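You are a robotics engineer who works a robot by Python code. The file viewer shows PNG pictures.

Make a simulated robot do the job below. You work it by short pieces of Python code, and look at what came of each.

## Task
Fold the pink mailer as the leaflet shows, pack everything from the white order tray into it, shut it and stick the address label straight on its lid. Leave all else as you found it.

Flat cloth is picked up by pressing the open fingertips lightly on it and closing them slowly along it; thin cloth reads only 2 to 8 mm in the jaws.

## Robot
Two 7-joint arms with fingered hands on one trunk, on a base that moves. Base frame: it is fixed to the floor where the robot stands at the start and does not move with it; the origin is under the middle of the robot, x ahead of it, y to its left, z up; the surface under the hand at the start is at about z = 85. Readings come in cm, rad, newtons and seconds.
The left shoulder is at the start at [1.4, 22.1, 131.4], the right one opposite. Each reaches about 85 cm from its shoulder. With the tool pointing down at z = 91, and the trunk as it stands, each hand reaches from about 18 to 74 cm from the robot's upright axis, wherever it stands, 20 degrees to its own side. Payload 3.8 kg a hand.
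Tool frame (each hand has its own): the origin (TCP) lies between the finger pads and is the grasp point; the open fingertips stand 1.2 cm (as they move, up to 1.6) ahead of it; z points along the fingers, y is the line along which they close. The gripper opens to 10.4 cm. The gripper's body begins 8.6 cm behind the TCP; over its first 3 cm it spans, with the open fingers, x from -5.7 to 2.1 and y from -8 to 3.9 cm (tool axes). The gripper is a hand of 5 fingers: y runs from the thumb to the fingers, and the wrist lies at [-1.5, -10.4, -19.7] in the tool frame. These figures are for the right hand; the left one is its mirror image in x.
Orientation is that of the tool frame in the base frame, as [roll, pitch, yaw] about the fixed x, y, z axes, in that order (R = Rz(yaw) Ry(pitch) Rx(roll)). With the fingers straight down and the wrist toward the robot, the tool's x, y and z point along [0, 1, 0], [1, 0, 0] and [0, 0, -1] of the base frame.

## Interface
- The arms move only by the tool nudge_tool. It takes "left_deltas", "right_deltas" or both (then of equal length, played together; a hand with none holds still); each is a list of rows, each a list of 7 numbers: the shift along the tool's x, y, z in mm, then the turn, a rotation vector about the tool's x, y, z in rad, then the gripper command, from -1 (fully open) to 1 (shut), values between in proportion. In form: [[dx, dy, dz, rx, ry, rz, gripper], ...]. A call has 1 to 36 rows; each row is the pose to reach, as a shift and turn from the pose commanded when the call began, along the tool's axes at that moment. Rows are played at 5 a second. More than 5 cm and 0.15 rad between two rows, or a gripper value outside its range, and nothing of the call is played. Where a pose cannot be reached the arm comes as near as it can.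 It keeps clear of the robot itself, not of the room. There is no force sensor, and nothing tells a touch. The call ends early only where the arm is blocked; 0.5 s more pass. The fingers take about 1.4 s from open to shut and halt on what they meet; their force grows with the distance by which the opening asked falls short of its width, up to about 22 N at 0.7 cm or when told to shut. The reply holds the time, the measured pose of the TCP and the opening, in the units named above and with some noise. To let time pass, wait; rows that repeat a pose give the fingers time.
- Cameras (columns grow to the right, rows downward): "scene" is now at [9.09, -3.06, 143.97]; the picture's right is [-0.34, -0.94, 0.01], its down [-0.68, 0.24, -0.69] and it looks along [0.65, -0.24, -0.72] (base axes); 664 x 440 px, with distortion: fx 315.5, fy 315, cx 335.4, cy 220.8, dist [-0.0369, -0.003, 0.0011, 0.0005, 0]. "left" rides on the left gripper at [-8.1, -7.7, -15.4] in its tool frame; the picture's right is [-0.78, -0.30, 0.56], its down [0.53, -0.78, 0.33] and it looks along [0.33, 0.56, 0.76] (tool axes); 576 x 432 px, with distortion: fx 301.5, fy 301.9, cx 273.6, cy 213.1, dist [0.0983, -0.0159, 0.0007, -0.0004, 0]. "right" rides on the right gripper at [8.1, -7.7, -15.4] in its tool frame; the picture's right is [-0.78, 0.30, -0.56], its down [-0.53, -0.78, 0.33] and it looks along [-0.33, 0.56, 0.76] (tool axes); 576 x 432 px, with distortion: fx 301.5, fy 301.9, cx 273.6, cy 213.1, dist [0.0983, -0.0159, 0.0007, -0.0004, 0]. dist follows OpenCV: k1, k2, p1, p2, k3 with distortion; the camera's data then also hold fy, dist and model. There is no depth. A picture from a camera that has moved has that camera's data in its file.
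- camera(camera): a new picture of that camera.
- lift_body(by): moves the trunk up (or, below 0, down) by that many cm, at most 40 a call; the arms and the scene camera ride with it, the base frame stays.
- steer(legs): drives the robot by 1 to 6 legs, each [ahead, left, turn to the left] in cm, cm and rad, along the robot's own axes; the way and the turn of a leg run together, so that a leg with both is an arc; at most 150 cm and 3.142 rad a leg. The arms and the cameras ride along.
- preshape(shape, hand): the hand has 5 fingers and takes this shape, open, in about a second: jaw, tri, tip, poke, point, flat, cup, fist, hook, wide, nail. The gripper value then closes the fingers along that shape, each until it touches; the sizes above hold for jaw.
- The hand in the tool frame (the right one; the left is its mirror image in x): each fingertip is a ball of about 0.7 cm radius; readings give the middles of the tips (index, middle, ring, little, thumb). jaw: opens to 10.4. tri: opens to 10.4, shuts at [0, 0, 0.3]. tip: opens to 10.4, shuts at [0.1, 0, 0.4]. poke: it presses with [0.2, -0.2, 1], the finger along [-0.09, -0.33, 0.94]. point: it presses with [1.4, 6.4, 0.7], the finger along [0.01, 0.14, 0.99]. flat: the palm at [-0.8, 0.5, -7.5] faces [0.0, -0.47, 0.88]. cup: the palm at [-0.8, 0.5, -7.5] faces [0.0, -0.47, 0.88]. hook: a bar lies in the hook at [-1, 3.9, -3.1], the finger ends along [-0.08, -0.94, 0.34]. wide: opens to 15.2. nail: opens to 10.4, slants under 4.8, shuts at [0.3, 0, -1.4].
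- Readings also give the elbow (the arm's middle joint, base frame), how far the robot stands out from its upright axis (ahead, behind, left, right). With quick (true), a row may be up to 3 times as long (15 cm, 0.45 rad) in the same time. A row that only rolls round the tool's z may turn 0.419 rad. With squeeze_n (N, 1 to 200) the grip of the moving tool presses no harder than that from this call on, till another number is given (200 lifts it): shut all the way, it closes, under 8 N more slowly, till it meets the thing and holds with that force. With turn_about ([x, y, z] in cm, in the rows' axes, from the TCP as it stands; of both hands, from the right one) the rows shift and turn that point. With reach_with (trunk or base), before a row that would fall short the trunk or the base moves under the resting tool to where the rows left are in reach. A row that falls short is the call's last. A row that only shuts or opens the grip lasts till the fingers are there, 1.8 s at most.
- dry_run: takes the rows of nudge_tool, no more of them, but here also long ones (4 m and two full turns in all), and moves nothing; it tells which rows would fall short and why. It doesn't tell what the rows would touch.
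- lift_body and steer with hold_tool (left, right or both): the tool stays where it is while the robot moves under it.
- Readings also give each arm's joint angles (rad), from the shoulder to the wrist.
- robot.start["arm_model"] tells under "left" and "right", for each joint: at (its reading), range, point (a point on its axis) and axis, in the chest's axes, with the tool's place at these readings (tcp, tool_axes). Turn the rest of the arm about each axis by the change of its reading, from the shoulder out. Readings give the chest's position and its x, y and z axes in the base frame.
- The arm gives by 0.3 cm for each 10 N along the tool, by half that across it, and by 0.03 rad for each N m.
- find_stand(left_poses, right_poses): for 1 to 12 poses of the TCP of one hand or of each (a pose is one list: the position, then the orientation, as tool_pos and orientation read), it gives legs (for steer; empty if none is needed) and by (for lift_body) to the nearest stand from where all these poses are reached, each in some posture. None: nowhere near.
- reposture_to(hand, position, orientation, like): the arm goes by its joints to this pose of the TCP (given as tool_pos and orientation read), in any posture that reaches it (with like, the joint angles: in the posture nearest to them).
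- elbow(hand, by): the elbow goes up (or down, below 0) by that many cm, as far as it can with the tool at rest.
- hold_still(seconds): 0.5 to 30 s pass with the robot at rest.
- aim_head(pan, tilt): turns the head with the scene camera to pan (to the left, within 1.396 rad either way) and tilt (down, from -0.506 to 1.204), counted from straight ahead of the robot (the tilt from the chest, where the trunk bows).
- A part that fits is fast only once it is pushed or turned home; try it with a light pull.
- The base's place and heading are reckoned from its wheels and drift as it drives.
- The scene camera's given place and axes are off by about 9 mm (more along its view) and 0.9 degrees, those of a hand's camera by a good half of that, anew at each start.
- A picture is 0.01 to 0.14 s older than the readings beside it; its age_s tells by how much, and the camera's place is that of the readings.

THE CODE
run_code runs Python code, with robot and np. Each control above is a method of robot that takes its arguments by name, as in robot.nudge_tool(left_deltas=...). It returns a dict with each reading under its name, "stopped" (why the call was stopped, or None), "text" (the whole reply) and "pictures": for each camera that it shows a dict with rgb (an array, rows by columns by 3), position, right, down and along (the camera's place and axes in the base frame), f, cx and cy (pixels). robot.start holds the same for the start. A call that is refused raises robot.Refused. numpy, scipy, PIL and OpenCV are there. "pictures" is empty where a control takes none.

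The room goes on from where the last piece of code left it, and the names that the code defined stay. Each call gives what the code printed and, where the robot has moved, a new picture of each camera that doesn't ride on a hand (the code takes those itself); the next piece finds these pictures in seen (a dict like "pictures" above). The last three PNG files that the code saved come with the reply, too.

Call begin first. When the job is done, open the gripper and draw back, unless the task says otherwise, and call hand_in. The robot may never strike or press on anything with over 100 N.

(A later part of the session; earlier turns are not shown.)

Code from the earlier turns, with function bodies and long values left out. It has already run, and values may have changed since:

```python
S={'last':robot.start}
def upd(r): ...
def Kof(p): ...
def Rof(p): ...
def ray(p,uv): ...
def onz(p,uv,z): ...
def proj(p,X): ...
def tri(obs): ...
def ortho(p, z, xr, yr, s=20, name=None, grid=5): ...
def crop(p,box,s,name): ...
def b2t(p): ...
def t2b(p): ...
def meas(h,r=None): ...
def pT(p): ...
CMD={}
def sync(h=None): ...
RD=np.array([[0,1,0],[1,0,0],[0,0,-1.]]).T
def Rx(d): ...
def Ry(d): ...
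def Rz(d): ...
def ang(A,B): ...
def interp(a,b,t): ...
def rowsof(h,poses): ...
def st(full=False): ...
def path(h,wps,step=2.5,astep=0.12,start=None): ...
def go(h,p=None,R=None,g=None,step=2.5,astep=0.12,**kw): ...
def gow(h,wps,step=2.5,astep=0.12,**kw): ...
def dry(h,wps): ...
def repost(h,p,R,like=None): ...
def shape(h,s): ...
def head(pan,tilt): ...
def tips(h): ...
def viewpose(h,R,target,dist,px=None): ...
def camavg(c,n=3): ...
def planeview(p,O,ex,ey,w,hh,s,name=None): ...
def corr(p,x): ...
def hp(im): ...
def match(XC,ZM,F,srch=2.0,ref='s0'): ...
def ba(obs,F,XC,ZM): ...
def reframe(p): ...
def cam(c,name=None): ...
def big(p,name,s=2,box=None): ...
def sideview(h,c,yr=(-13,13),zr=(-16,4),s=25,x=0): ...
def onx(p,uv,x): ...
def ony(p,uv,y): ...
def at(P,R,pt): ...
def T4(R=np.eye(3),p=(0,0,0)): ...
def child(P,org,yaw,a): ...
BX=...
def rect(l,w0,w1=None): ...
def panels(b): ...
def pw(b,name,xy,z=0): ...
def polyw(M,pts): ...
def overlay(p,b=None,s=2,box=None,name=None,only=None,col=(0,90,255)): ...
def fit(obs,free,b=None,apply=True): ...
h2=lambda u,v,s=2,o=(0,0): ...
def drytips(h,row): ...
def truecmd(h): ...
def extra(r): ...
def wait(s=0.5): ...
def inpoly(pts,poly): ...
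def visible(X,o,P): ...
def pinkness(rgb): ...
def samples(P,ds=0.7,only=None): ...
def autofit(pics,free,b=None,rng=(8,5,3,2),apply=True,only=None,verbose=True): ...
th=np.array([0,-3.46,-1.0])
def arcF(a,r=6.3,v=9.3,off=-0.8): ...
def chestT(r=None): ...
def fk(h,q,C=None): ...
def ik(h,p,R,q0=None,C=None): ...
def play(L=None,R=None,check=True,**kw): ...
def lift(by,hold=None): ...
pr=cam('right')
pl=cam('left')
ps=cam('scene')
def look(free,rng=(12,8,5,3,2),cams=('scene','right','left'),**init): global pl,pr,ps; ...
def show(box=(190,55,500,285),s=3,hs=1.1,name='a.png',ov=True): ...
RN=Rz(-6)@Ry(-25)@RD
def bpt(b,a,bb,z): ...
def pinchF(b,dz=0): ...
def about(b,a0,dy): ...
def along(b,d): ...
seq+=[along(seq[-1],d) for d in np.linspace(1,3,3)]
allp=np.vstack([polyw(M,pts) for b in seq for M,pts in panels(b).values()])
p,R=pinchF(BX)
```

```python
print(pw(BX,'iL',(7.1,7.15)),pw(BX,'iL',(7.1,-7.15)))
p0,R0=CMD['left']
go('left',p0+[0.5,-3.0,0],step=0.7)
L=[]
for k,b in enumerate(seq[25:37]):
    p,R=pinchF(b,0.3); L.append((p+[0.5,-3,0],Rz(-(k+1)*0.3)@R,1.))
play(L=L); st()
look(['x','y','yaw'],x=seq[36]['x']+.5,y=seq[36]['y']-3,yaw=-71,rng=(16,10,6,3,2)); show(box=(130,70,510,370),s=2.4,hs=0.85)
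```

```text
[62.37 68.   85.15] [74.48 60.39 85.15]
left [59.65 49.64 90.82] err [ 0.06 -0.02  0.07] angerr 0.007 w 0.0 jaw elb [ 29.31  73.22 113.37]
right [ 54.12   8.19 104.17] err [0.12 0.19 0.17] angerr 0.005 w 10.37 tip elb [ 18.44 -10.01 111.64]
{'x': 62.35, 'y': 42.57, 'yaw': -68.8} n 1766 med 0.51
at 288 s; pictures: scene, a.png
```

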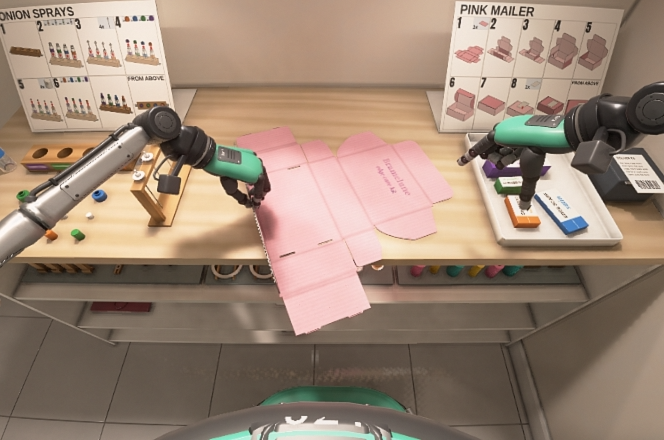

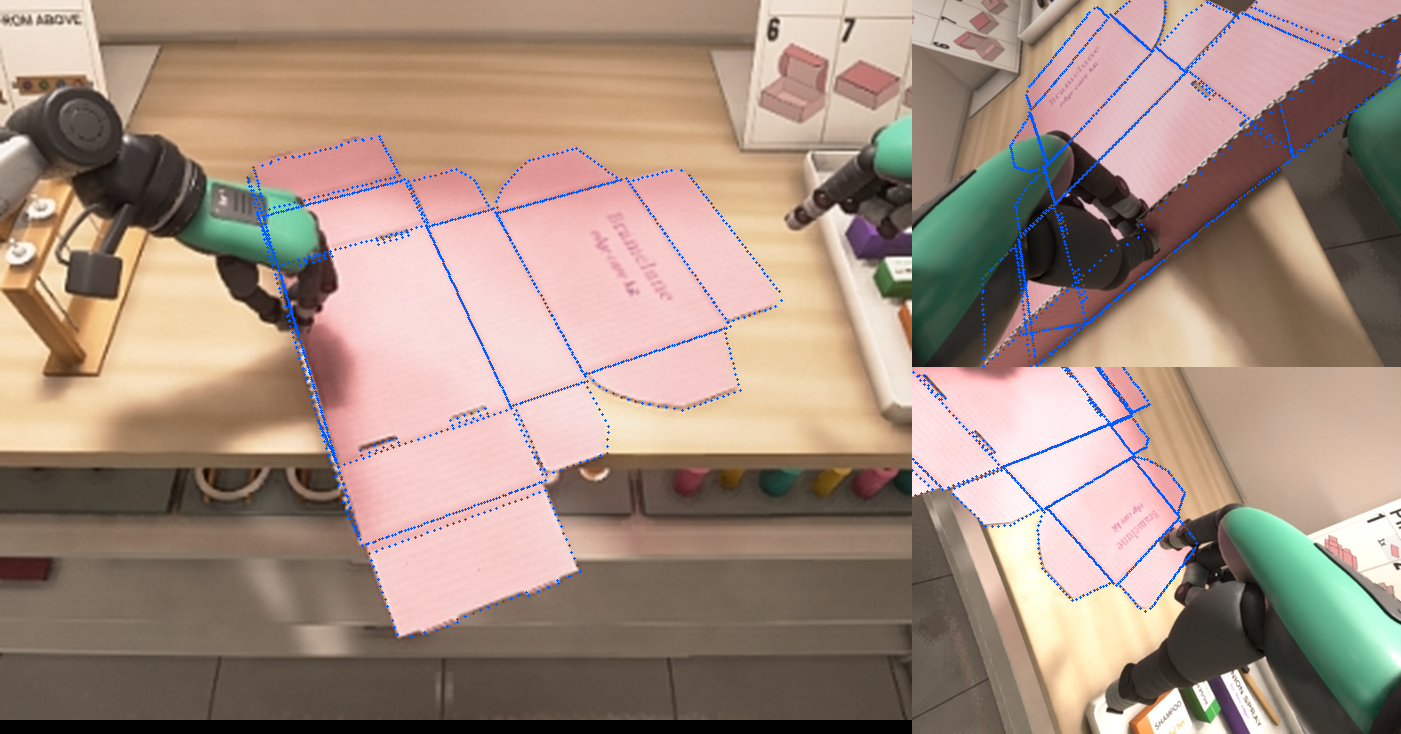

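```python
for z in [10,20,30,40,50]:
    print(z,onz(ps,[[330,387]],z)[0],onz(pl,[[509,176],[512,140]],z).ravel())
print('bench foot',onz(ps,[[330,344]],0))
big(pl,'a.png',1.5); st(True)
```

```text
10 [35.12 34.04 10.  ] [31.29 14.64 10.   26.58  4.96 10.  ]
20 [34.01 33.97 20.  ] [33.25 18.86 20.   29.04 10.2  20.  ]
30 [32.91 33.91 30.  ] [35.22 23.09 30.   31.49 15.43 30.  ]
40 [31.8  33.85 40.  ] [37.19 27.31 40.   33.95 20.67 40.  ]
50 [30.69 33.78 50.  ] [39.15 31.54 50.   36.41 25.9  50.  ]
bench foot [[52.94 34.23  0.  ]]
left [59.65 49.64 90.82] err [ 0.06 -0.02  0.07] angerr 0.007 w 0.0 jaw elb [ 29.31  73.22 113.37]
   q [0.693, 0.712, -0.817, 1.428, 1.477, -1.159, -1.014] z [-0. -0. -1.] y [ 0.19 -0.98  0.  ]
right [ 54.12   8.19 104.17] err [0.12 0.19 0.17] angerr 0.005 w 10.37 tip elb [ 18.44 -10.01 111.64]
   q [0.202, 0.848, -0.068, 2.046, 1.138, -1.374, -0.262] z [ 0.  0. -1.] y [0.76 0.65 0.  ]
chest [  8.34  34.04 130.39] [0.9279, -0.3724, -0.0194] base [10.85 33.79  0.  ] -0.010199999999999987 [-37.4, 8.2] [55.3, 37.0, 47.5, 51.7] t 288.5
at 288 s; pictures: a.png
```

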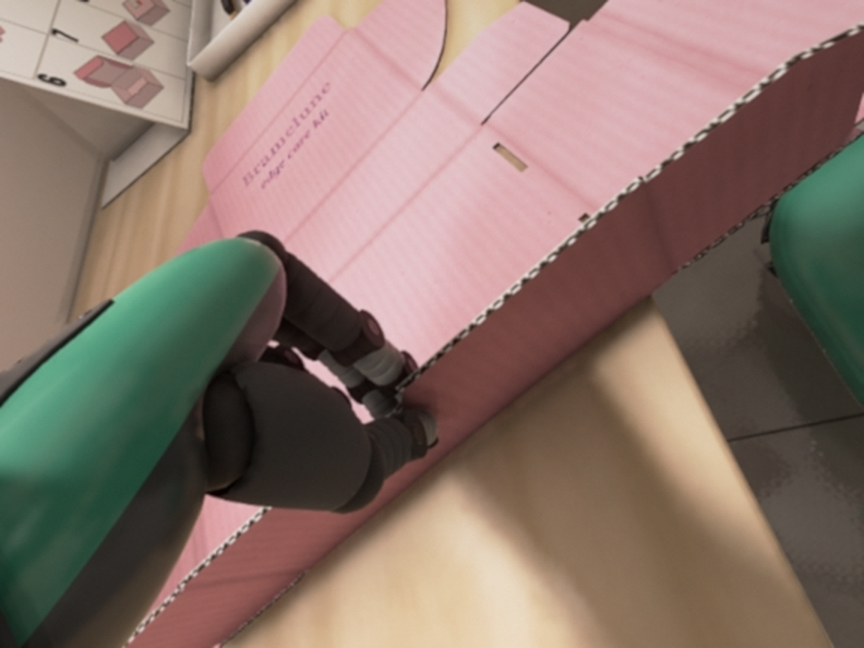

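```python
shape('right','point'); wait(1); print(S['last']['right_fingertips'])
PT={'right':np.array([1.4,6.35,-0.1]),'left':np.array([-1.4,6.35,-0.1])}
RHo=Rz(90)@Ry(-16)@RD
P=bpt(BX,7.7+2.3,-5,0); print(P)
gow('right',[(at((P[0],P[1]-8,97),RHo,PT['right']),RHo),(at(P+[0,0,2],RHo,PT['right']),RHo)])
for dz in [0.8,0.5,0.2]:
    go('right',at(P+[0,0,dz],RHo,PT['right'])); print(dz,tips('right')[[0,4]].ravel(),S['last']['right_fingertips'][0],meas('right')[0]-CMD['right'][0])
look(None); show(box=(130,70,560,370),s=2.2,hs=0.85,ov=False); st(True)
```

```text
[[1.39, 6.36, 0.01], [-0.99, -0.74, -5.71], [-2.47, -0.97, -6.37], [-3.74, -0.92, -6.71], [1.73, 3.1, -2.67]]
[61.3  31.44 85.15]
0.8 [61.38 31.6  85.98 61.05 27.72 87.64] [1.39, 6.36, 0.01] [0.07 0.13 0.11]
0.5 [61.27 31.41 85.78 60.94 27.53 87.44] [1.39, 6.36, 0.01] [-0.04 -0.06  0.2 ]
0.2 [61.39 31.45 85.94 61.14 27.54 87.45] [1.48, 6.41, -0.09] [ 0.16 -0.03  0.5 ]
left [59.66 49.63 90.84] err [ 0.07 -0.03  0.09] angerr 0.004 w 0.0 jaw elb [ 29.21  72.8  113.25]
   q [0.696, 0.71, -0.817, 1.422, 1.478, -1.162, -1.023] z [-0. -0. -1.] y [ 0.19 -0.98  0.  ]
right [62.86 25.34 84.  ] err [ 0.16 -0.03  0.5 ] angerr 0.013 w 0.01 point elb [ 33.36   7.41 110.45]
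   q [0.745, 0.192, -0.471, 0.67, 1.428, -1.33, -1.705] z [-0.    0.29 -0.96] y [0.   0.96 0.29]
chest [  8.31  34.01 130.39] [0.9278, -0.3725, -0.0191] base [10.84 33.79  0.  ] -0.010199999999999987 [-37.4, 8.2] [58.3, 37.0, 47.4, 35.6] t 296.2
at 296 s; pictures: scene, a.png
```

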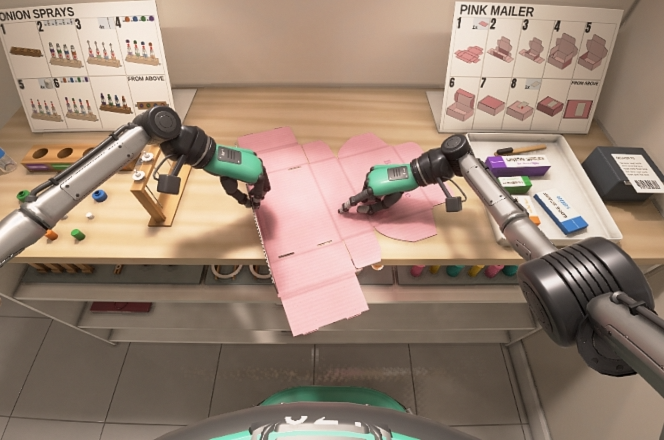

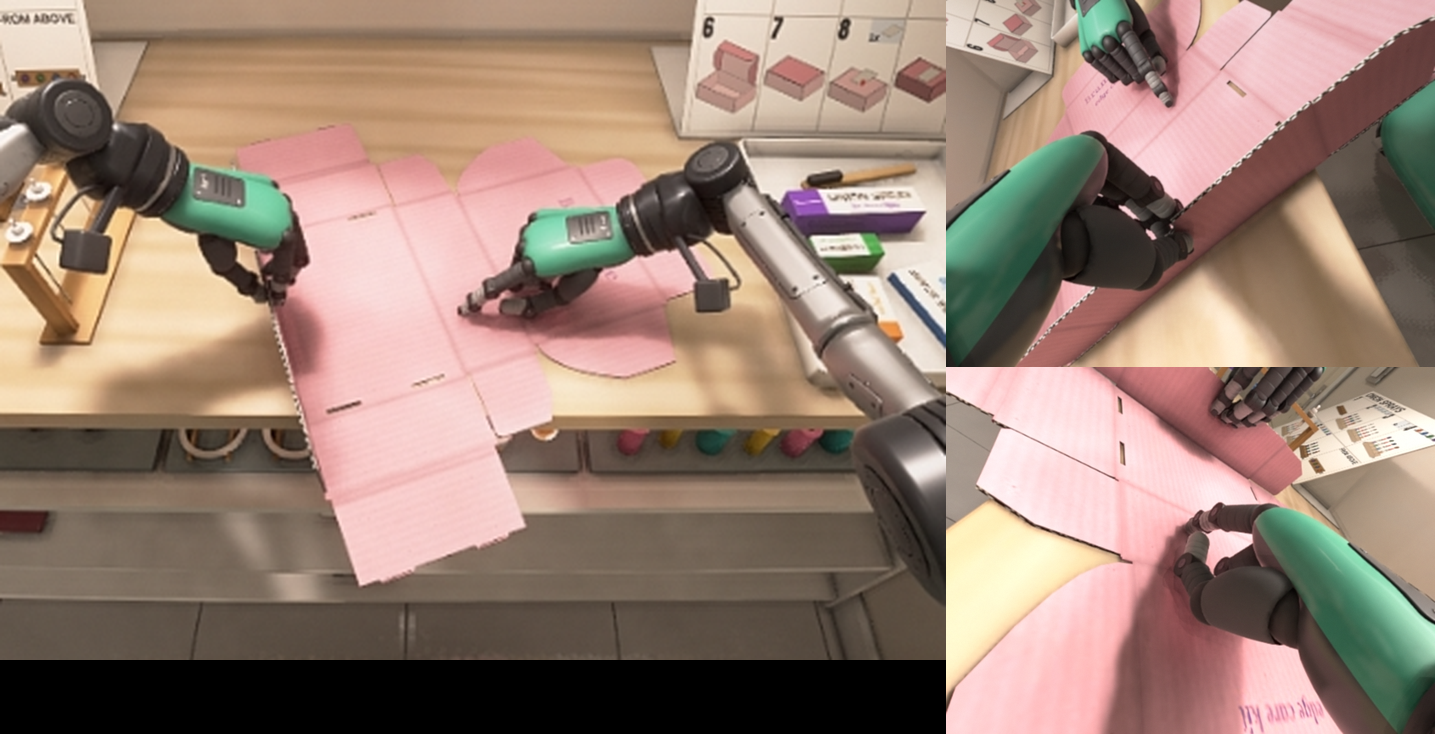

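```python
go('right',at(P+[0,0,0.55],RHo,PT['right']))
p0,R0=CMD['left']; c=P.copy()
play(L=[(c+Rz(-d)@(p0-c),Rz(-d*0.7)@R0,1.) for d in np.linspace(2,16,8)])
look(['x','y','yaw','F'],x=65.4,y=41.9,yaw=-84,rng=(16,10,6,3,2)); st()
Mi=np.linalg.inv(panels(BX)['base'][0]); print('pivot in base',(Mi@np.r_[tips('right')[0],1])[:3],'pinch',(Mi@np.r_[CMD['left'][0],1])[:3])
show(box=(130,70,560,370),s=2.2,hs=0.85)
```

```text
{'x': 65.48, 'y': 41.93, 'yaw': -84.2, 'F': 89.2} n 1386 med 0.48
left [64.67 49.52 90.8 ] err [-0.01  0.09  0.05] angerr 0.003 w 0.0 jaw elb [ 34.3   67.55 114.72]
right [62.75 25.34 84.06] err [ 0.04 -0.03  0.21] angerr 0.009 w 0.0 point elb [ 33.04   7.16 110.59]
pivot in base [10.16 -5.2   0.64] pinch [-7.53 -0.03  5.6 ]
at 300 s; pictures: scene, a.png
```

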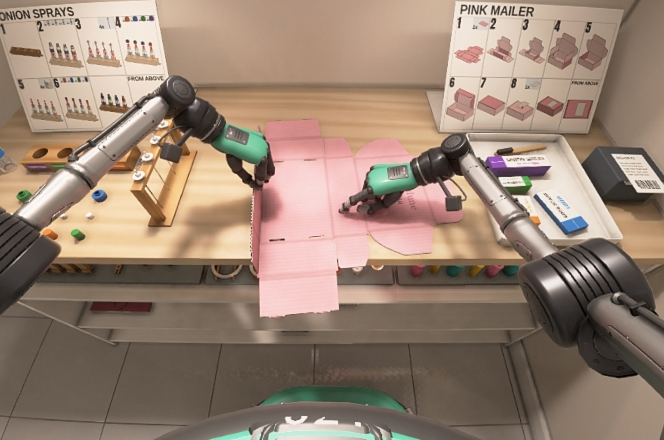

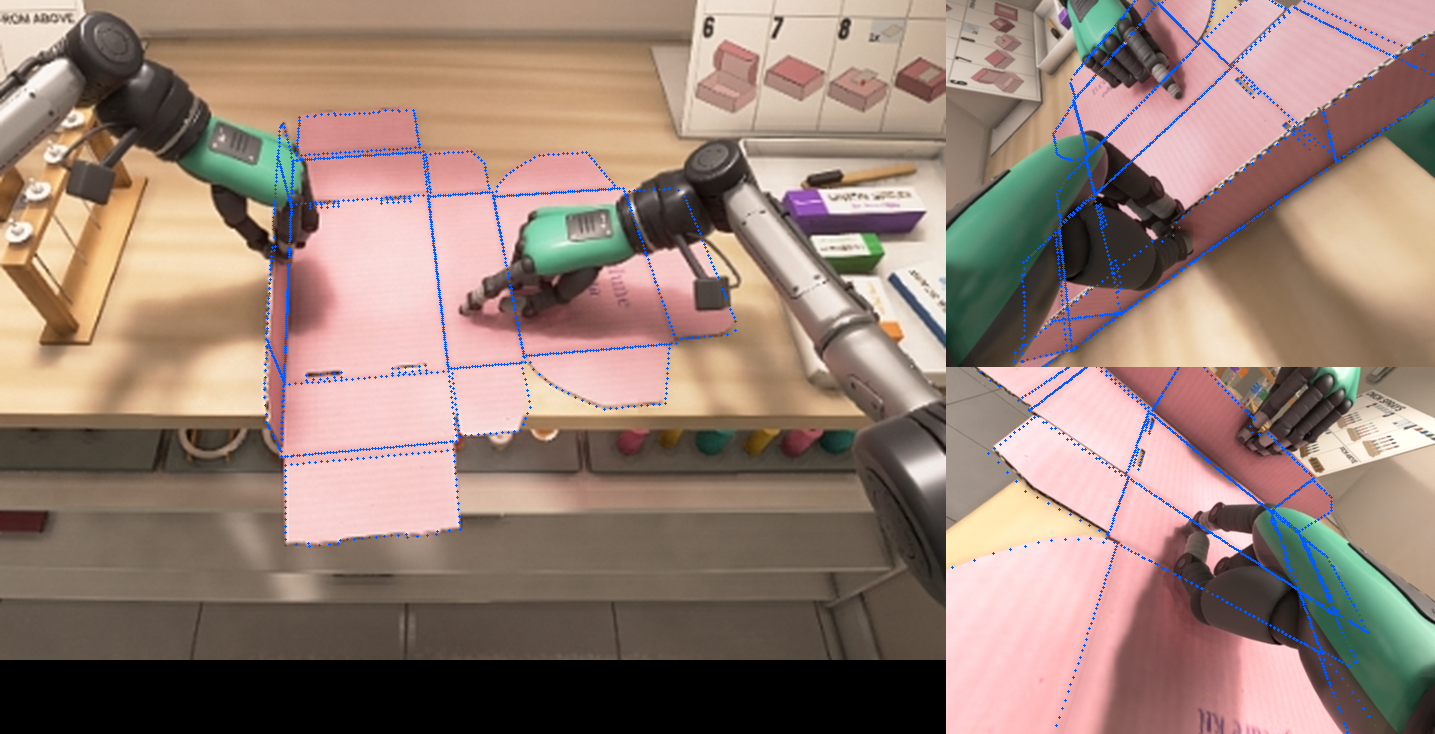

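```python
go('right',at(P+[0,0,0.1],RHo,PT['right']))
B0=dict(BX); HG=bpt(B0,7.7,0,0); RY=Rz(B0['yaw'])
def Rh(t): return RY@Ry(t)@RY.T
def tilted(t):
    b=dict(BX); c=HG+Rh(t)@(bpt(B0,0,0,0)-HG); b.update(x=c[0],y=c[1],z=c[2],yaw=B0['yaw'],pitch=t,B=t); return b
p0,R0=CMD['left']
def hp_(t): return (HG+Rh(t)@(p0-HG),Rh(0.55*t)@R0,1.)
print(dry('left',[hp_(t)[:2] for t in range(10,71,10)])[:250])
play(L=[hp_(t) for t in np.arange(3,36,3.2)]); st(); print(tips('right')[0])
look(['x','y','z','yaw','pitch','F','B','lid'],**tilted(33)); show(box=(130,70,560,370),s=2.2,hs=0.85)
```

```text
left hand would fall short: row 7 (row 7: the arm is stretched; short by 0.4 cm and 0.017 rad; the last pose is in reach with the trunk moved by -5.0 cm; with reach_with the robot looks for a place from which the rows are in reach)
left fingertips at
left [65.3  43.81 98.48] err [0.02 0.32 0.01] angerr 0.013 w 0.0 jaw elb [ 38.84  63.08 119.55]
right [62.75 25.35 83.96] err [ 0.05 -0.02  0.56] angerr 0.020 w 0.0 point elb [ 33.45   7.33 110.58]
[61.36 31.4  85.84]
{'x': 65.57, 'y': 40.53, 'z': 89.58, 'yaw': -84.3, 'pitch': 33.7, 'F': 89.9, 'B': 32.9, 'lid': 0.5} n 1335 med 0.41
at 303 s; pictures: scene, a.png
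```

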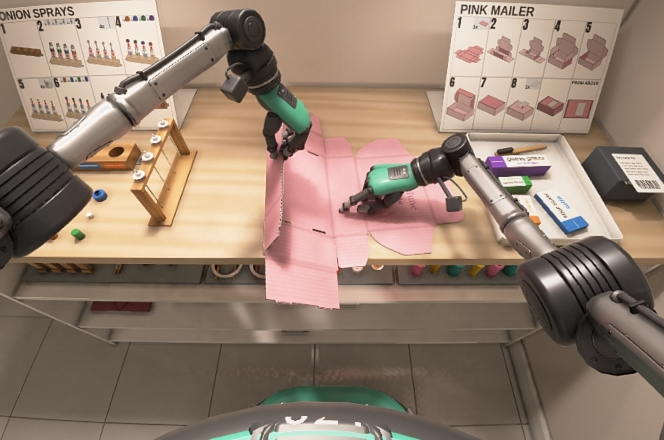

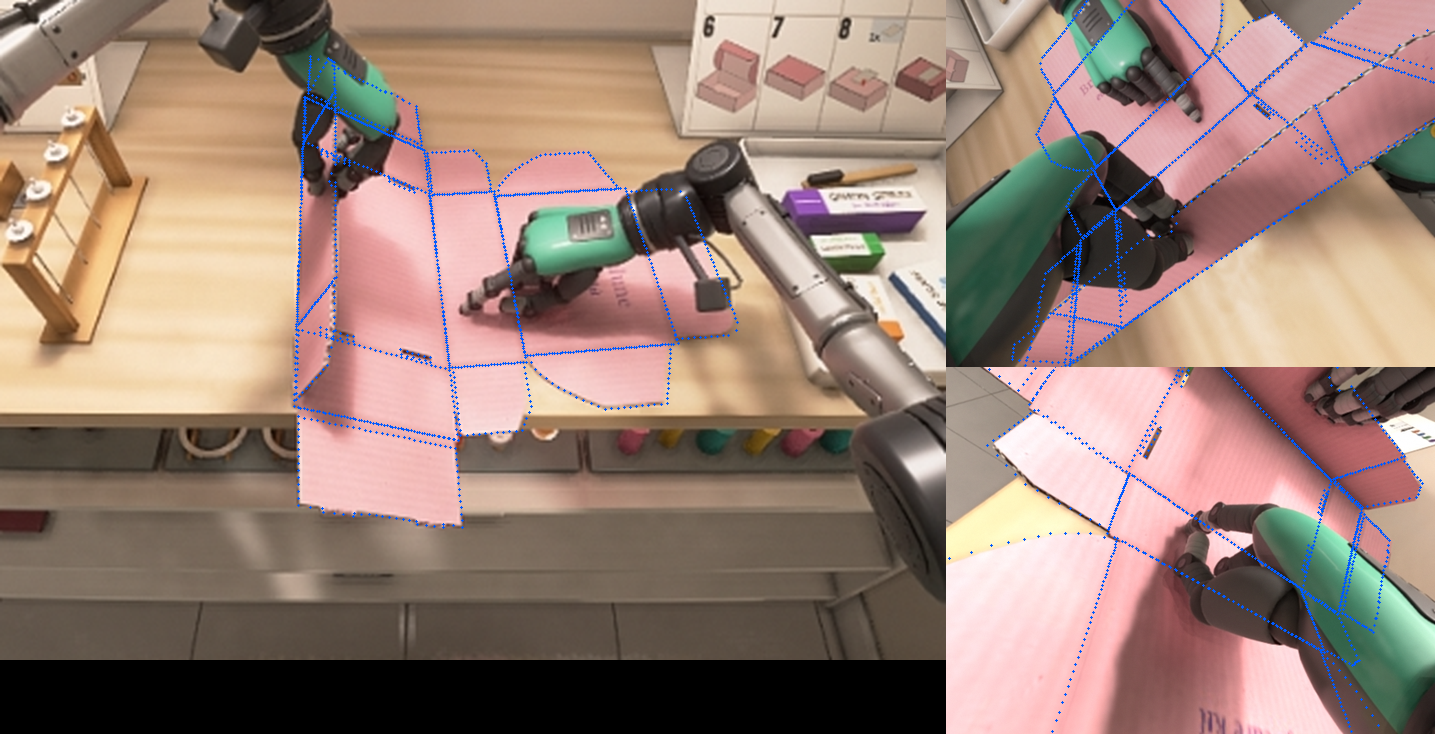

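```python
play(L=[hp_(t) for t in np.arange(38,63,3)]); st(); print(tips('right')[0])
look(['x','y','z','yaw','pitch','F','B','lid'],**tilted(60))
play(L=[hp_(t) for t in np.arange(59,42,-3)])
go('left',g=-0.2); wait()
p,R=CMD['left']; go('left',p+Rh(42)@np.array([0,0,6.]))
look(['x','y','z','yaw','pitch','F','B'],**tilted(42)); show(box=(130,40,560,340),s=2.2,hs=0.85)
```

```text
left [ 65.95  36.75 101.54] err [-0.06  0.28  0.31] angerr 0.022 w 0.0 jaw elb [ 41.    51.15 124.25]
right [62.72 25.3  83.92] err [ 0.01 -0.06  0.52] angerr 0.022 w 0.0 point elb [ 33.45   7.33 110.58]
[61.33 31.24 85.68]
{'x': 65.81, 'y': 37.69, 'z': 91.95, 'yaw': -84.4, 'pitch': 60.6, 'F': 85.5, 'B': 60.9, 'lid': -1.1} n 1200 med 0.34
{'x': 65.56, 'y': 39.98, 'z': 90.3, 'yaw': -84.4, 'pitch': 41.9, 'F': 78.5, 'B': 43.0} n 1182 med 0.45
at 310 s; pictures: scene, a.png
```

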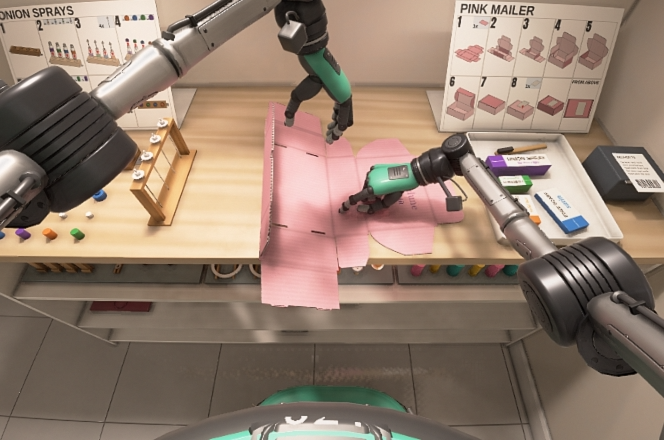

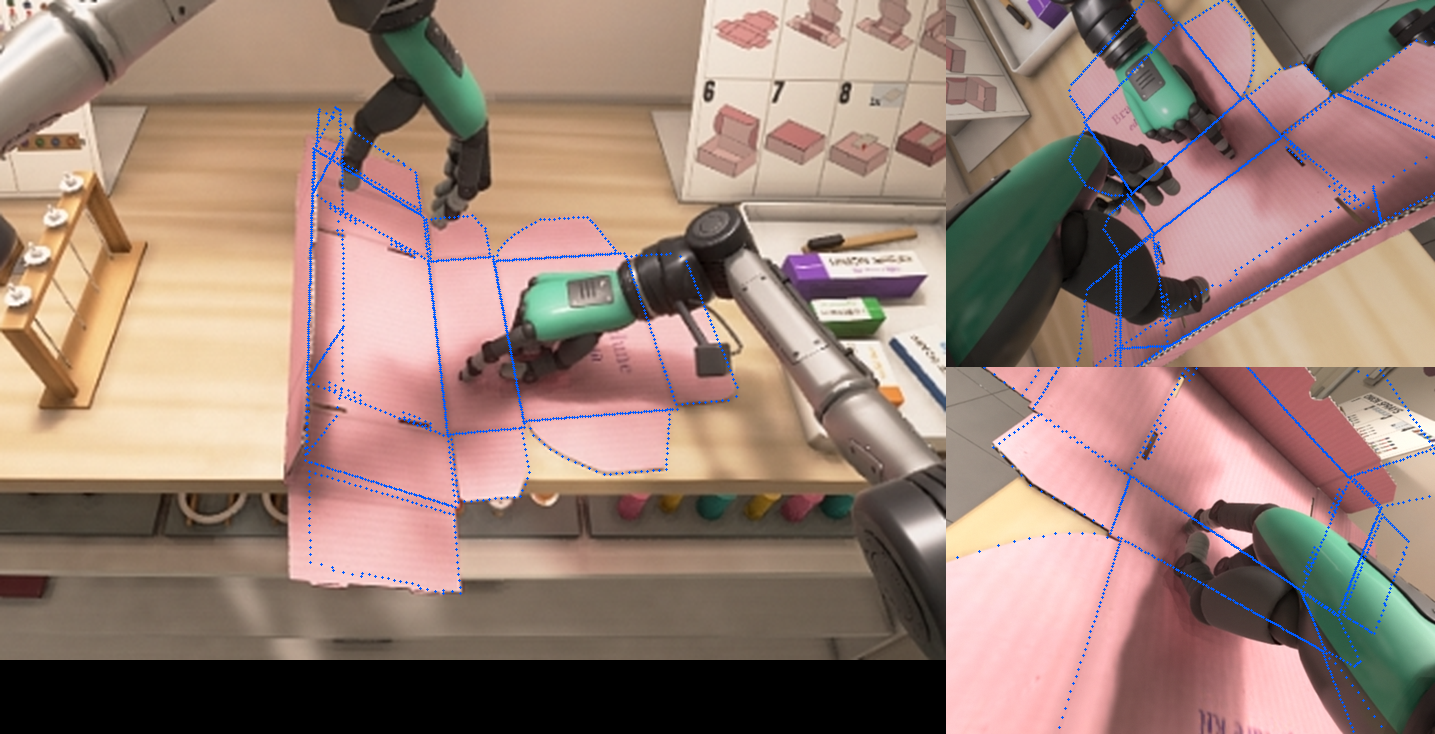

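```python
BX['F']=87
BX.update(tilted(30)); autofit([ps,pr,pl],['x','y','z','yaw','pitch','F','B'],rng=(12,8,5,3,2)); show(box=(130,40,560,340),s=2.2,hs=0.85)
```

```text
{'x': 65.46, 'y': 41.12, 'z': 88.66, 'yaw': -84.4, 'pitch': 26.1, 'F': 90.1, 'B': 26.8} n 1570 med 0.43
at 310 s; pictures: a.png
```

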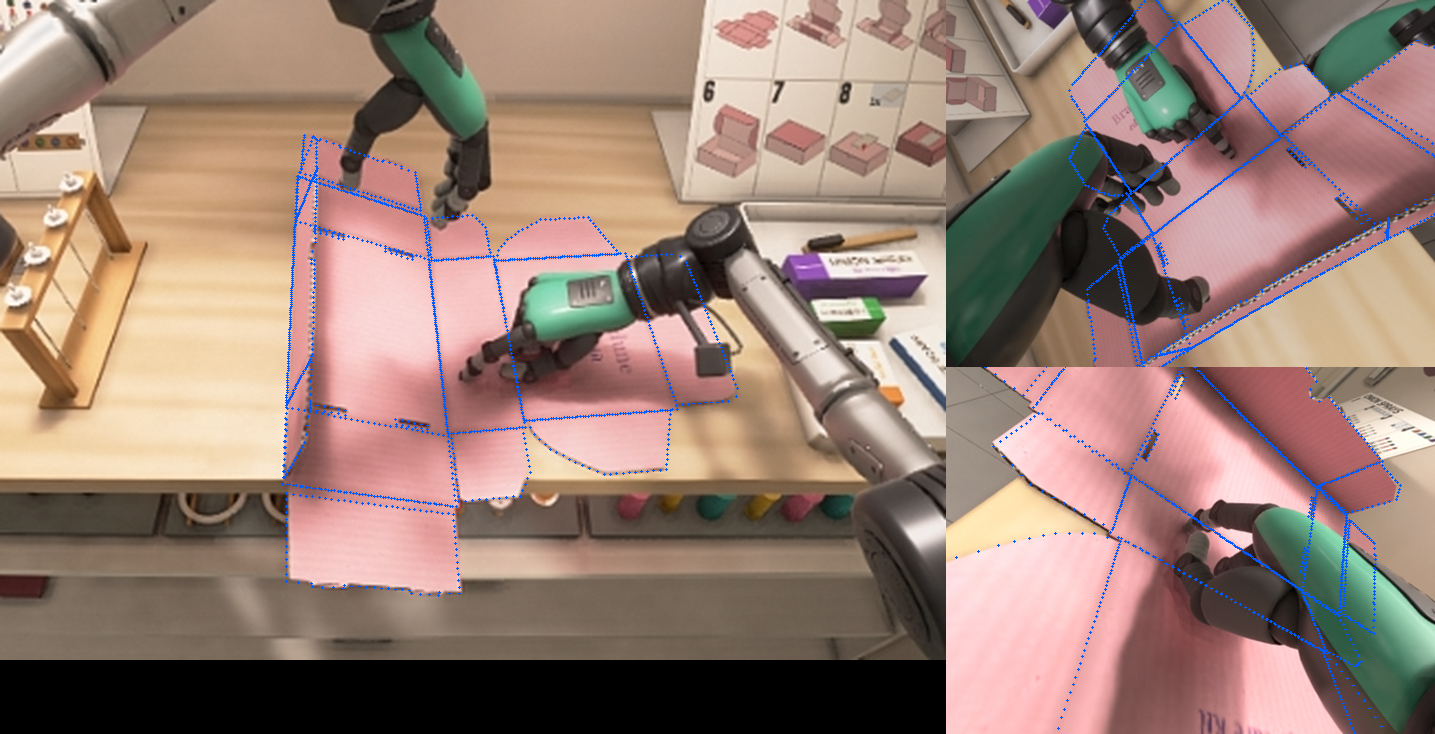

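```python
def RL(pit,yaw=-55): return Rz(yaw)@Ry(-pit)@RD
def under(t,r=14,b=-5): return HG+Rh(t)@RY@np.array([-r,b,-0.8])
gow('left',[((58,52,108),RL(5,-65)),((50,54,103),RL(25))]); shape('left','point'); wait(1)
A=under(22); Rp=RL(45)
dirh=Rz(-55)@np.array([1,0,0.])
wps=[(at(A-5*dirh+[0,0,8],Rp,PT['left']),Rp),(at(A-5*dirh,Rp,PT['left']),Rp),(at(A,Rp,PT['left']),Rp)]
gow('left',wps,step=2); st(); print(tips('left')[0],A)
look(None); show(box=(100,70,530,370),s=2.2,hs=0.85)
```

```text
left [58.66 51.44 84.94] err [ 0.11  0.04 -0.15] angerr 0.005 w 9.61 point elb [ 18.32  71.71 106.28]
right [62.69 25.37 83.94] err [-0.01  0.    0.54] angerr 0.017 w 9.59 point elb [ 33.11   7.37 110.69]
[60.07 46.87 89.31] [59.93 46.98 89.65]
at 319 s; pictures: scene, a.png
```

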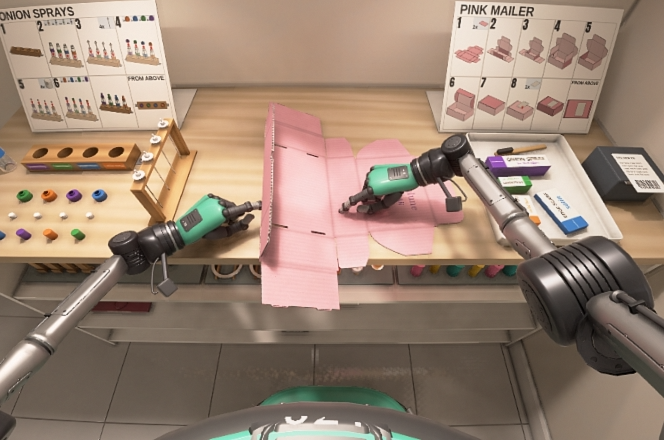

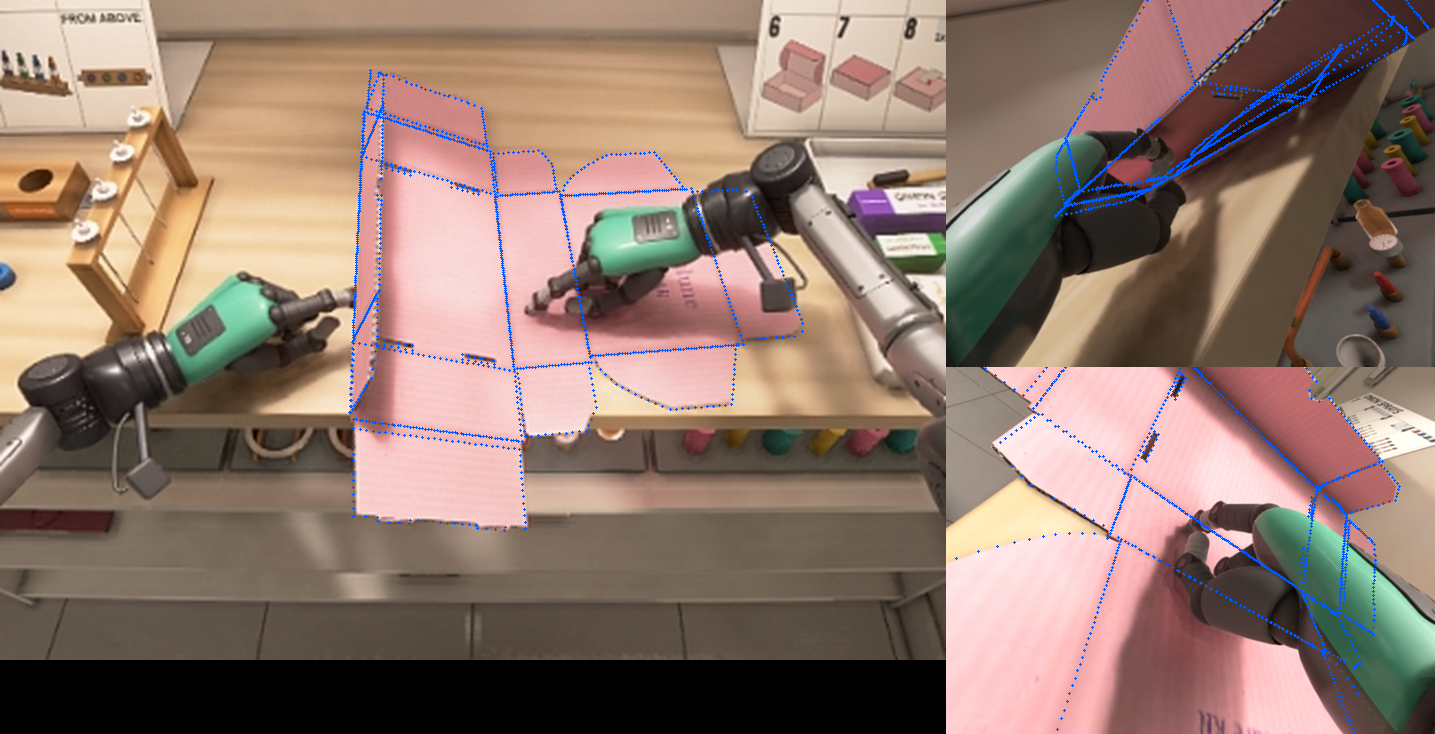

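```python
def pu(t): 
    Rp=RL(np.interp(t,[25,60,127],[45,42,25])); return (at(under(t,np.interp(t,[22,45],[14,13.3])),Rp,PT['left']),Rp,-1.)
play(L=[pu(t) for t in np.arange(24,109,4)]); st(); print(tips('left')[0],under(108,13.3),tips('right')[0])
look(['x','y','z','yaw','pitch','F','B'],**tilted(107)); show(box=(100,70,530,370),s=2.2,hs=0.85)
```

```text
left [59.75 35.69 94.89] err [ 0.11 -0.02  0.09] angerr 0.007 w 9.61 point elb [ 29.31  75.65 116.12]
right [62.7  25.34 83.96] err [-0.   -0.02  0.56] angerr 0.017 w 0.0 point elb [ 33.2    7.45 110.7 ]
[61.82 30.35 98.21] [61.63 30.43 98.05] [61.3  31.33 85.88]
{'x': 66.5, 'y': 31.76, 'z': 92.4, 'yaw': -84.6, 'pitch': 108.7, 'F': 85.7, 'B': 110.0} n 916 med 0.32
at 323 s; pictures: scene, a.png
```

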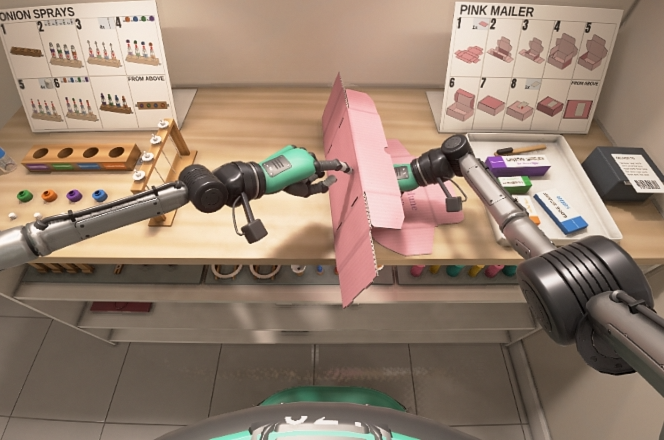

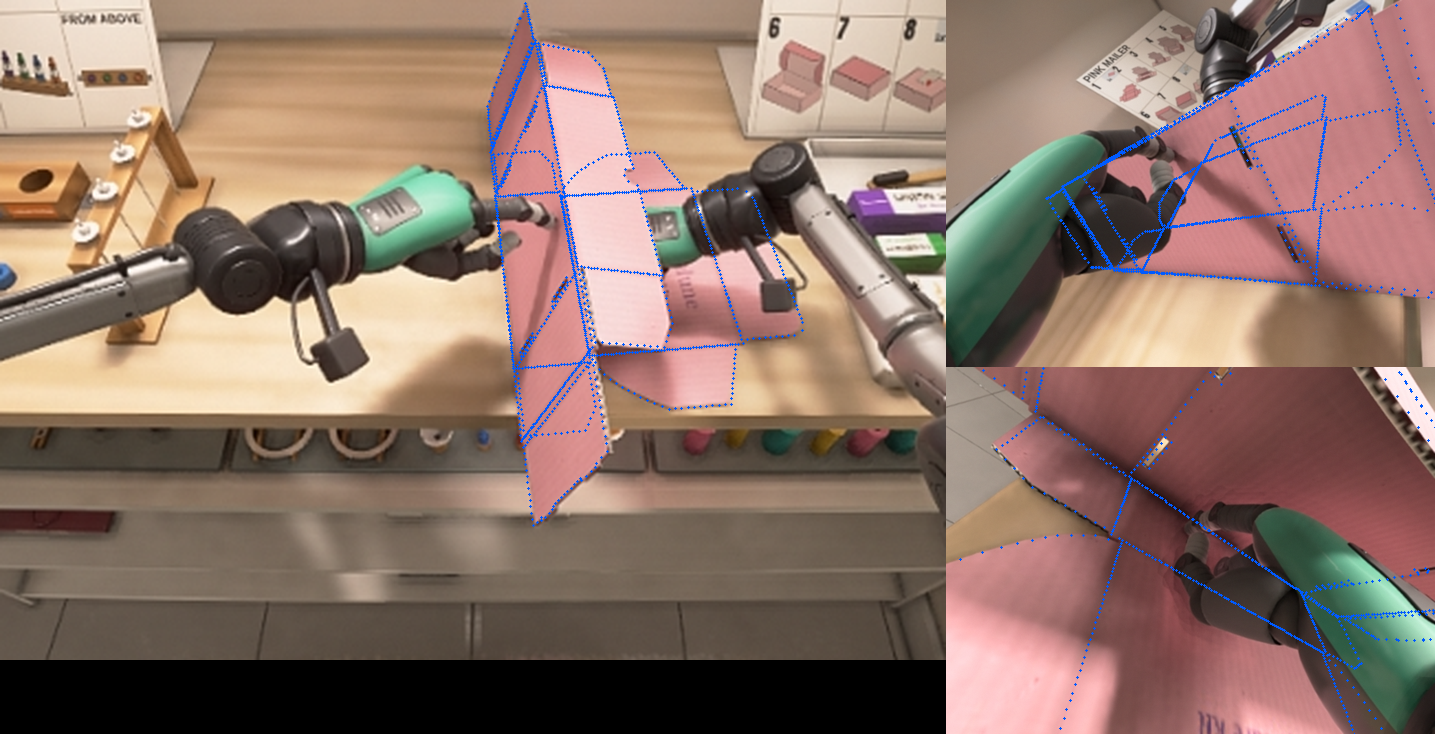

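```python
P2=P+RY@np.array([4.4,0,0])
gow('right',[(at(P+[0,0,1.2],RHo,PT['right']),),(at(P2+[0,0,1.2],RHo,PT['right']),),(at(P2+[0,0,0.3],RHo,PT['right']),)],step=1.5)
look(['x','y','z','yaw','pitch','F','B'])
HG=pw(BX,'base',(7.7,0)); print(HG); HG[2]=85.15
play(L=[pu(t) for t in np.arange(110,124,2.2)]); st()
look(['x','y','z','yaw','pitch','F','B'],**tilted(124)); show(box=(100,70,530,370),s=2.2,hs=0.85)
play(L=[pu(t) for t in np.arange(120,70,-4)]); wait(1)
look(['x','y','z','yaw','pitch','F','B'],**tilted(88)); show(box=(100,70,530,370),s=2.2,hs=0.85,name='b.png')
```

```text
{'x': 66.73, 'y': 31.57, 'z': 93.02, 'yaw': -84.0, 'pitch': 105.0, 'F': 86.3, 'B': 110.5} n 445 med 0.57
[66.53 33.55 85.59]
left [60.11 31.89 93.83] err [-0.01 -0.02 -0.02] angerr 0.005 w 9.61 point elb [ 30.11  72.3  112.94]
right [63.14 20.71 84.07] err [-0.02 -0.28  0.47] angerr 0.012 w 0.0 point elb [ 33.71   6.02 111.91]
{'x': 66.89, 'y': 28.71, 'z': 92.12, 'yaw': -82.8, 'pitch': 122.8, 'F': 87.2, 'B': 120.7} n 429 med 0.56
{'x': 65.89, 'y': 34.24, 'z': 93.43, 'yaw': -81.5, 'pitch': 90.6, 'F': 77.8, 'B': 94.4} n 397 med 0.53
at 331 s; pictures: scene, a.png, b.png
```

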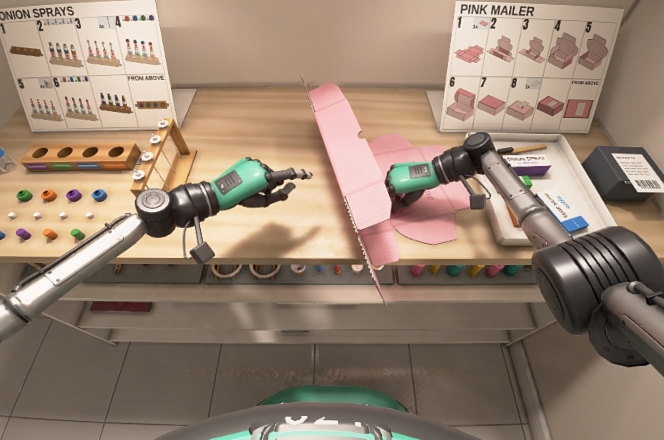

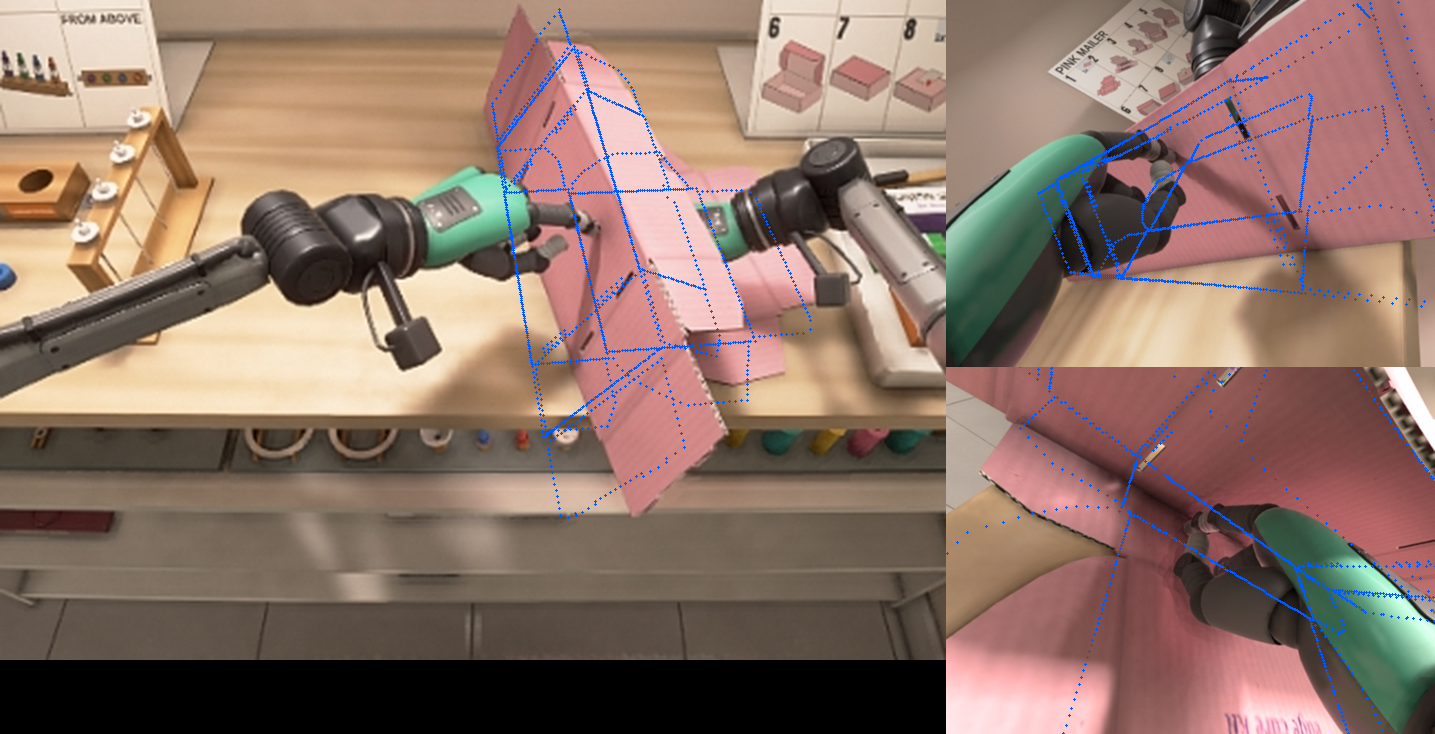

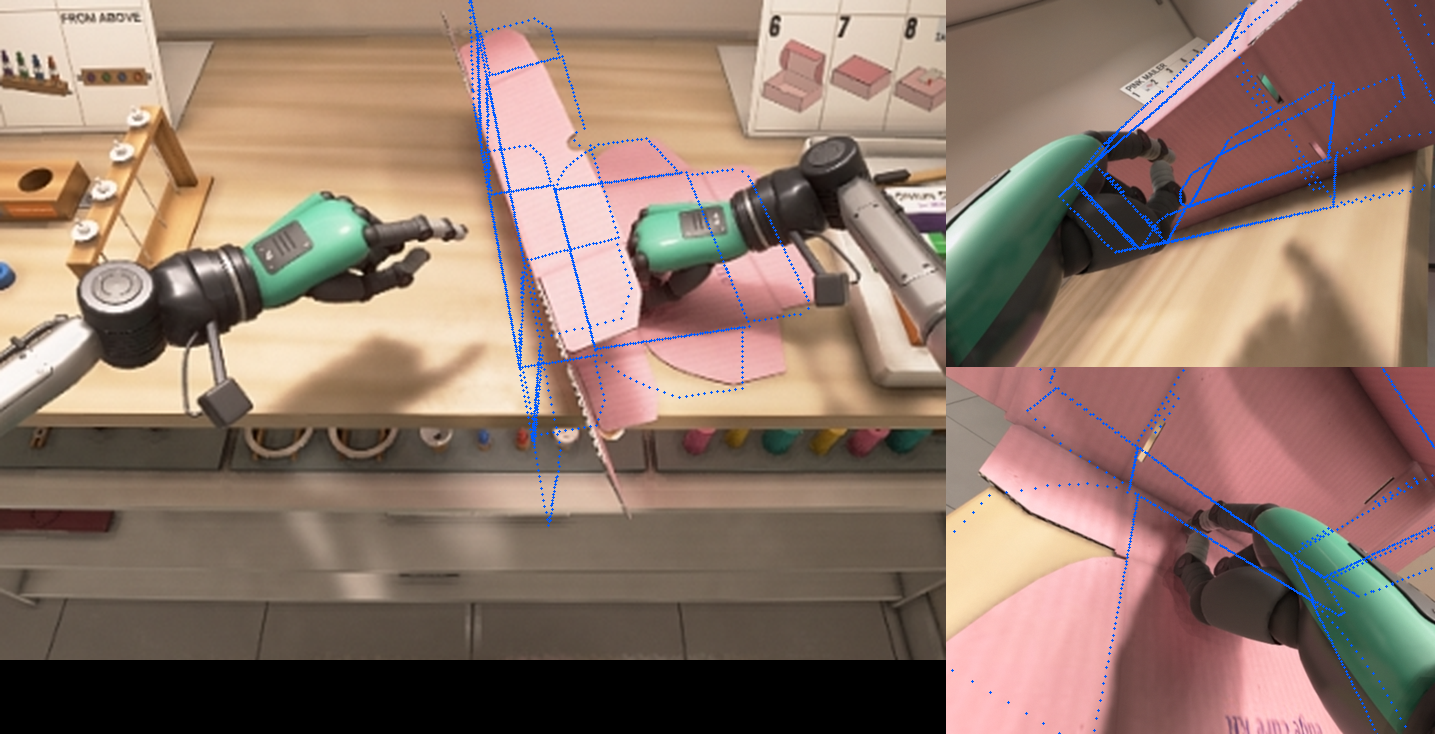

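```python
_panels=panels
def panels(b):
    if b.get('hm'):
        c=dict(b); q=np.array([b['x'],b['y'],85.15])+Rz(b['yaw'])@Ry(b['B'])@np.array([-7.7,0,0])
        c.update(x=q[0],y=q[1],z=q[2],pitch=b['B'],roll=0); return _panels(c)
    return _panels(b)
BX.update(hm=1,x=66.5,y=31.5,yaw=-73,B=80,F=88,lid=0)
fit([(pr,h2(1127-946,557-367,.85),'B',(7.35,-11.2)),(pr,h2(981-946,473-367,.85),'eBR',(7.1,5.8)),(ps,h2(785,372,2.2,(100,70)),'wR',(6.4,12.2)),(ps,h2(735,385,2.2,(100,70)),'wR',(6.4,6.4)),(ps,h2(568,352,2.2,(100,70)),'eFR',(7.1,-.3)),(ps,h2(577,142,2.2,(100,70)),'F',(7.3,0))],['x','y','yaw','B'])
autofit([ps,pr,pl],['x','y','yaw','F','B']); show(box=(100,70,530,370),s=2.2,hs=0.85)
Mi=np.linalg.inv(panels(BX)['B'][0]); print((Mi@np.r_[tips('right')[0],1])[:3]); print(polyw(*panels(BX)['tuck']).min(0))
```

```text
{'x': 66.14, 'y': 30.48, 'yaw': -75.17, 'B': 74.35} res [7.8 5.6 0.8 1.9 1.3 0.8]
{'x': 66.04, 'y': 30.47, 'yaw': -75.5, 'F': 84.5, 'B': 75.1} n 827 med 0.49
[ 2.57 -4.96  0.71]
[61.74 -0.   85.15]
at 331 s; pictures: a.png
```

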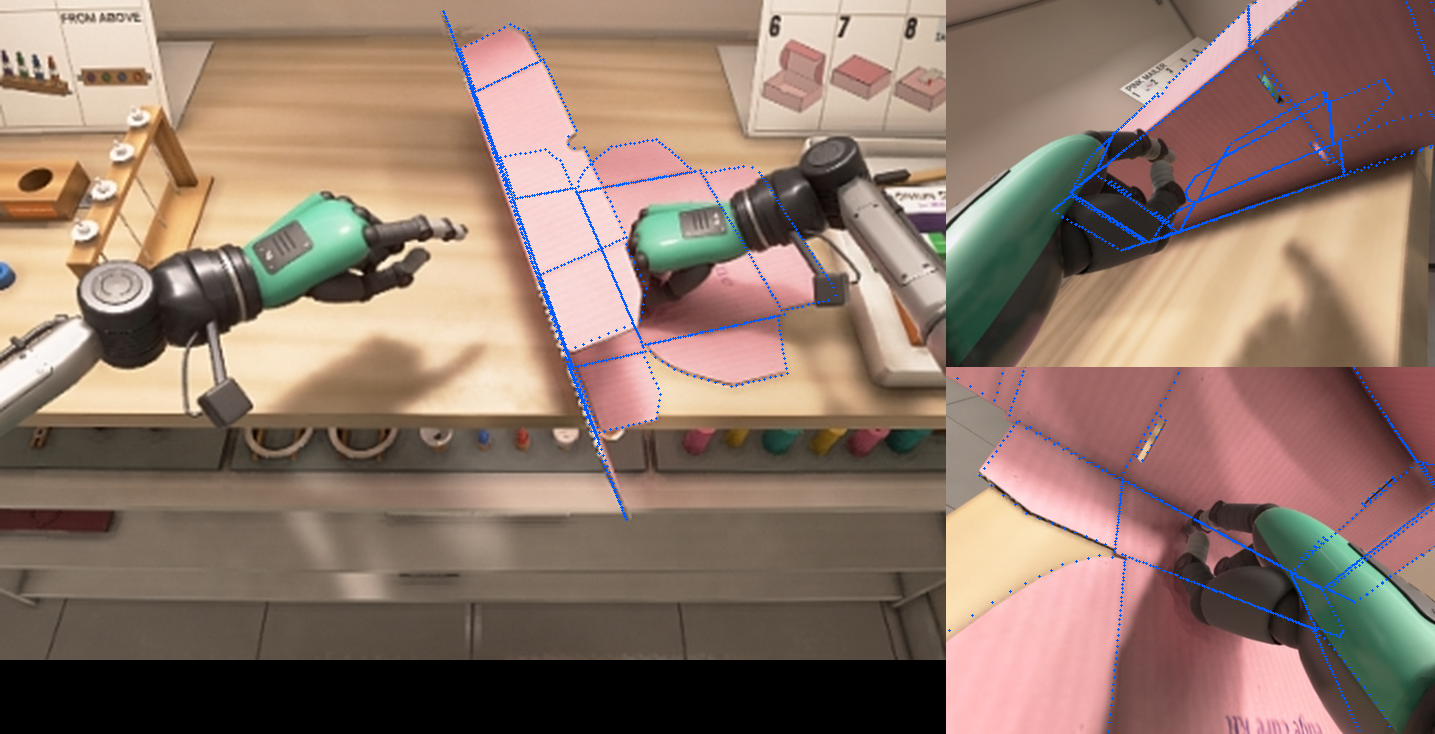

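```python
HG=np.array([BX['x'],BX['y'],85.15]); RY=Rz(BX['yaw'])
P=tips('right')[0].copy(); P[2]=85.15; P2=HG+RY@np.array([6.7,-5,0])
gow('right',[(at(P+[0,0,1.3],RHo,PT['right']),),(at(P2+[0,0,1.3],RHo,PT['right']),),(at(P2+[0,0,0.3],RHo,PT['right']),)],step=1.5)
go('left',*pu(66)[:2],step=1.5)
play(L=[pu(t) for t in np.arange(70,124.1,3)]); st()
look(['x','y','yaw','F','B'],B=123); show(box=(100,70,530,370),s=2.2,hs=0.85)
play(L=[pu(t) for t in np.arange(120,70,-4)]); wait(1)
look(['x','y','yaw','F','B'],B=88); show(box=(100,70,530,370),s=2.2,hs=0.85,name='b.png')
```

```text
Traceback (most recent call last):
  File "code58", line 4, in <module>
    gow('right',[(at(P+[0,0,1.3],RHo,PT['right']),),(at(P2+[0,0,1.3],RHo,PT['right']),),(at(P2+[0,0,0.3],RHo,PT['right']),)],step=1.5)
    ~~~^^^^^^^^^^^^^^^^^^^^^^^^^^^^^^^^^^^^^^^^^^^^^^^^^^^^^^^^^^^^^^^^^^^^^^^^^^^^^^^^^^^^^^^^^^^^^^^^^^^^^^^^^^^^^^^^^^^^^^^^^^^^^^^
  File "code4", line 73, in gow
    return play(**{h[0].upper():path(h,wps,step,astep)},**kw)
  File "code38", line 29, in play
    if 'every row is in reach' not in tx.split('\n')[0] or 'fall short' in tx: raise RuntimeError('dry: '+tx.split('fingertips')[0][:500])
                                                                               ^^^^^^^^^^^^^^^^^^^^^^^^^^^^^^^^^^^^^^^^^^^^^^^^^^^^^^^^^^^
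RuntimeError: dry: right hand would fall short: row 5 (row 5: the arm is stretched; short by 0.8 cm and 0.0 rad; the last pose is in reach with the trunk moved by -10.0 cm; with reach_with the robot looks for a place from which the rows are in reach)
right
at 331 s; pictures: scene
```

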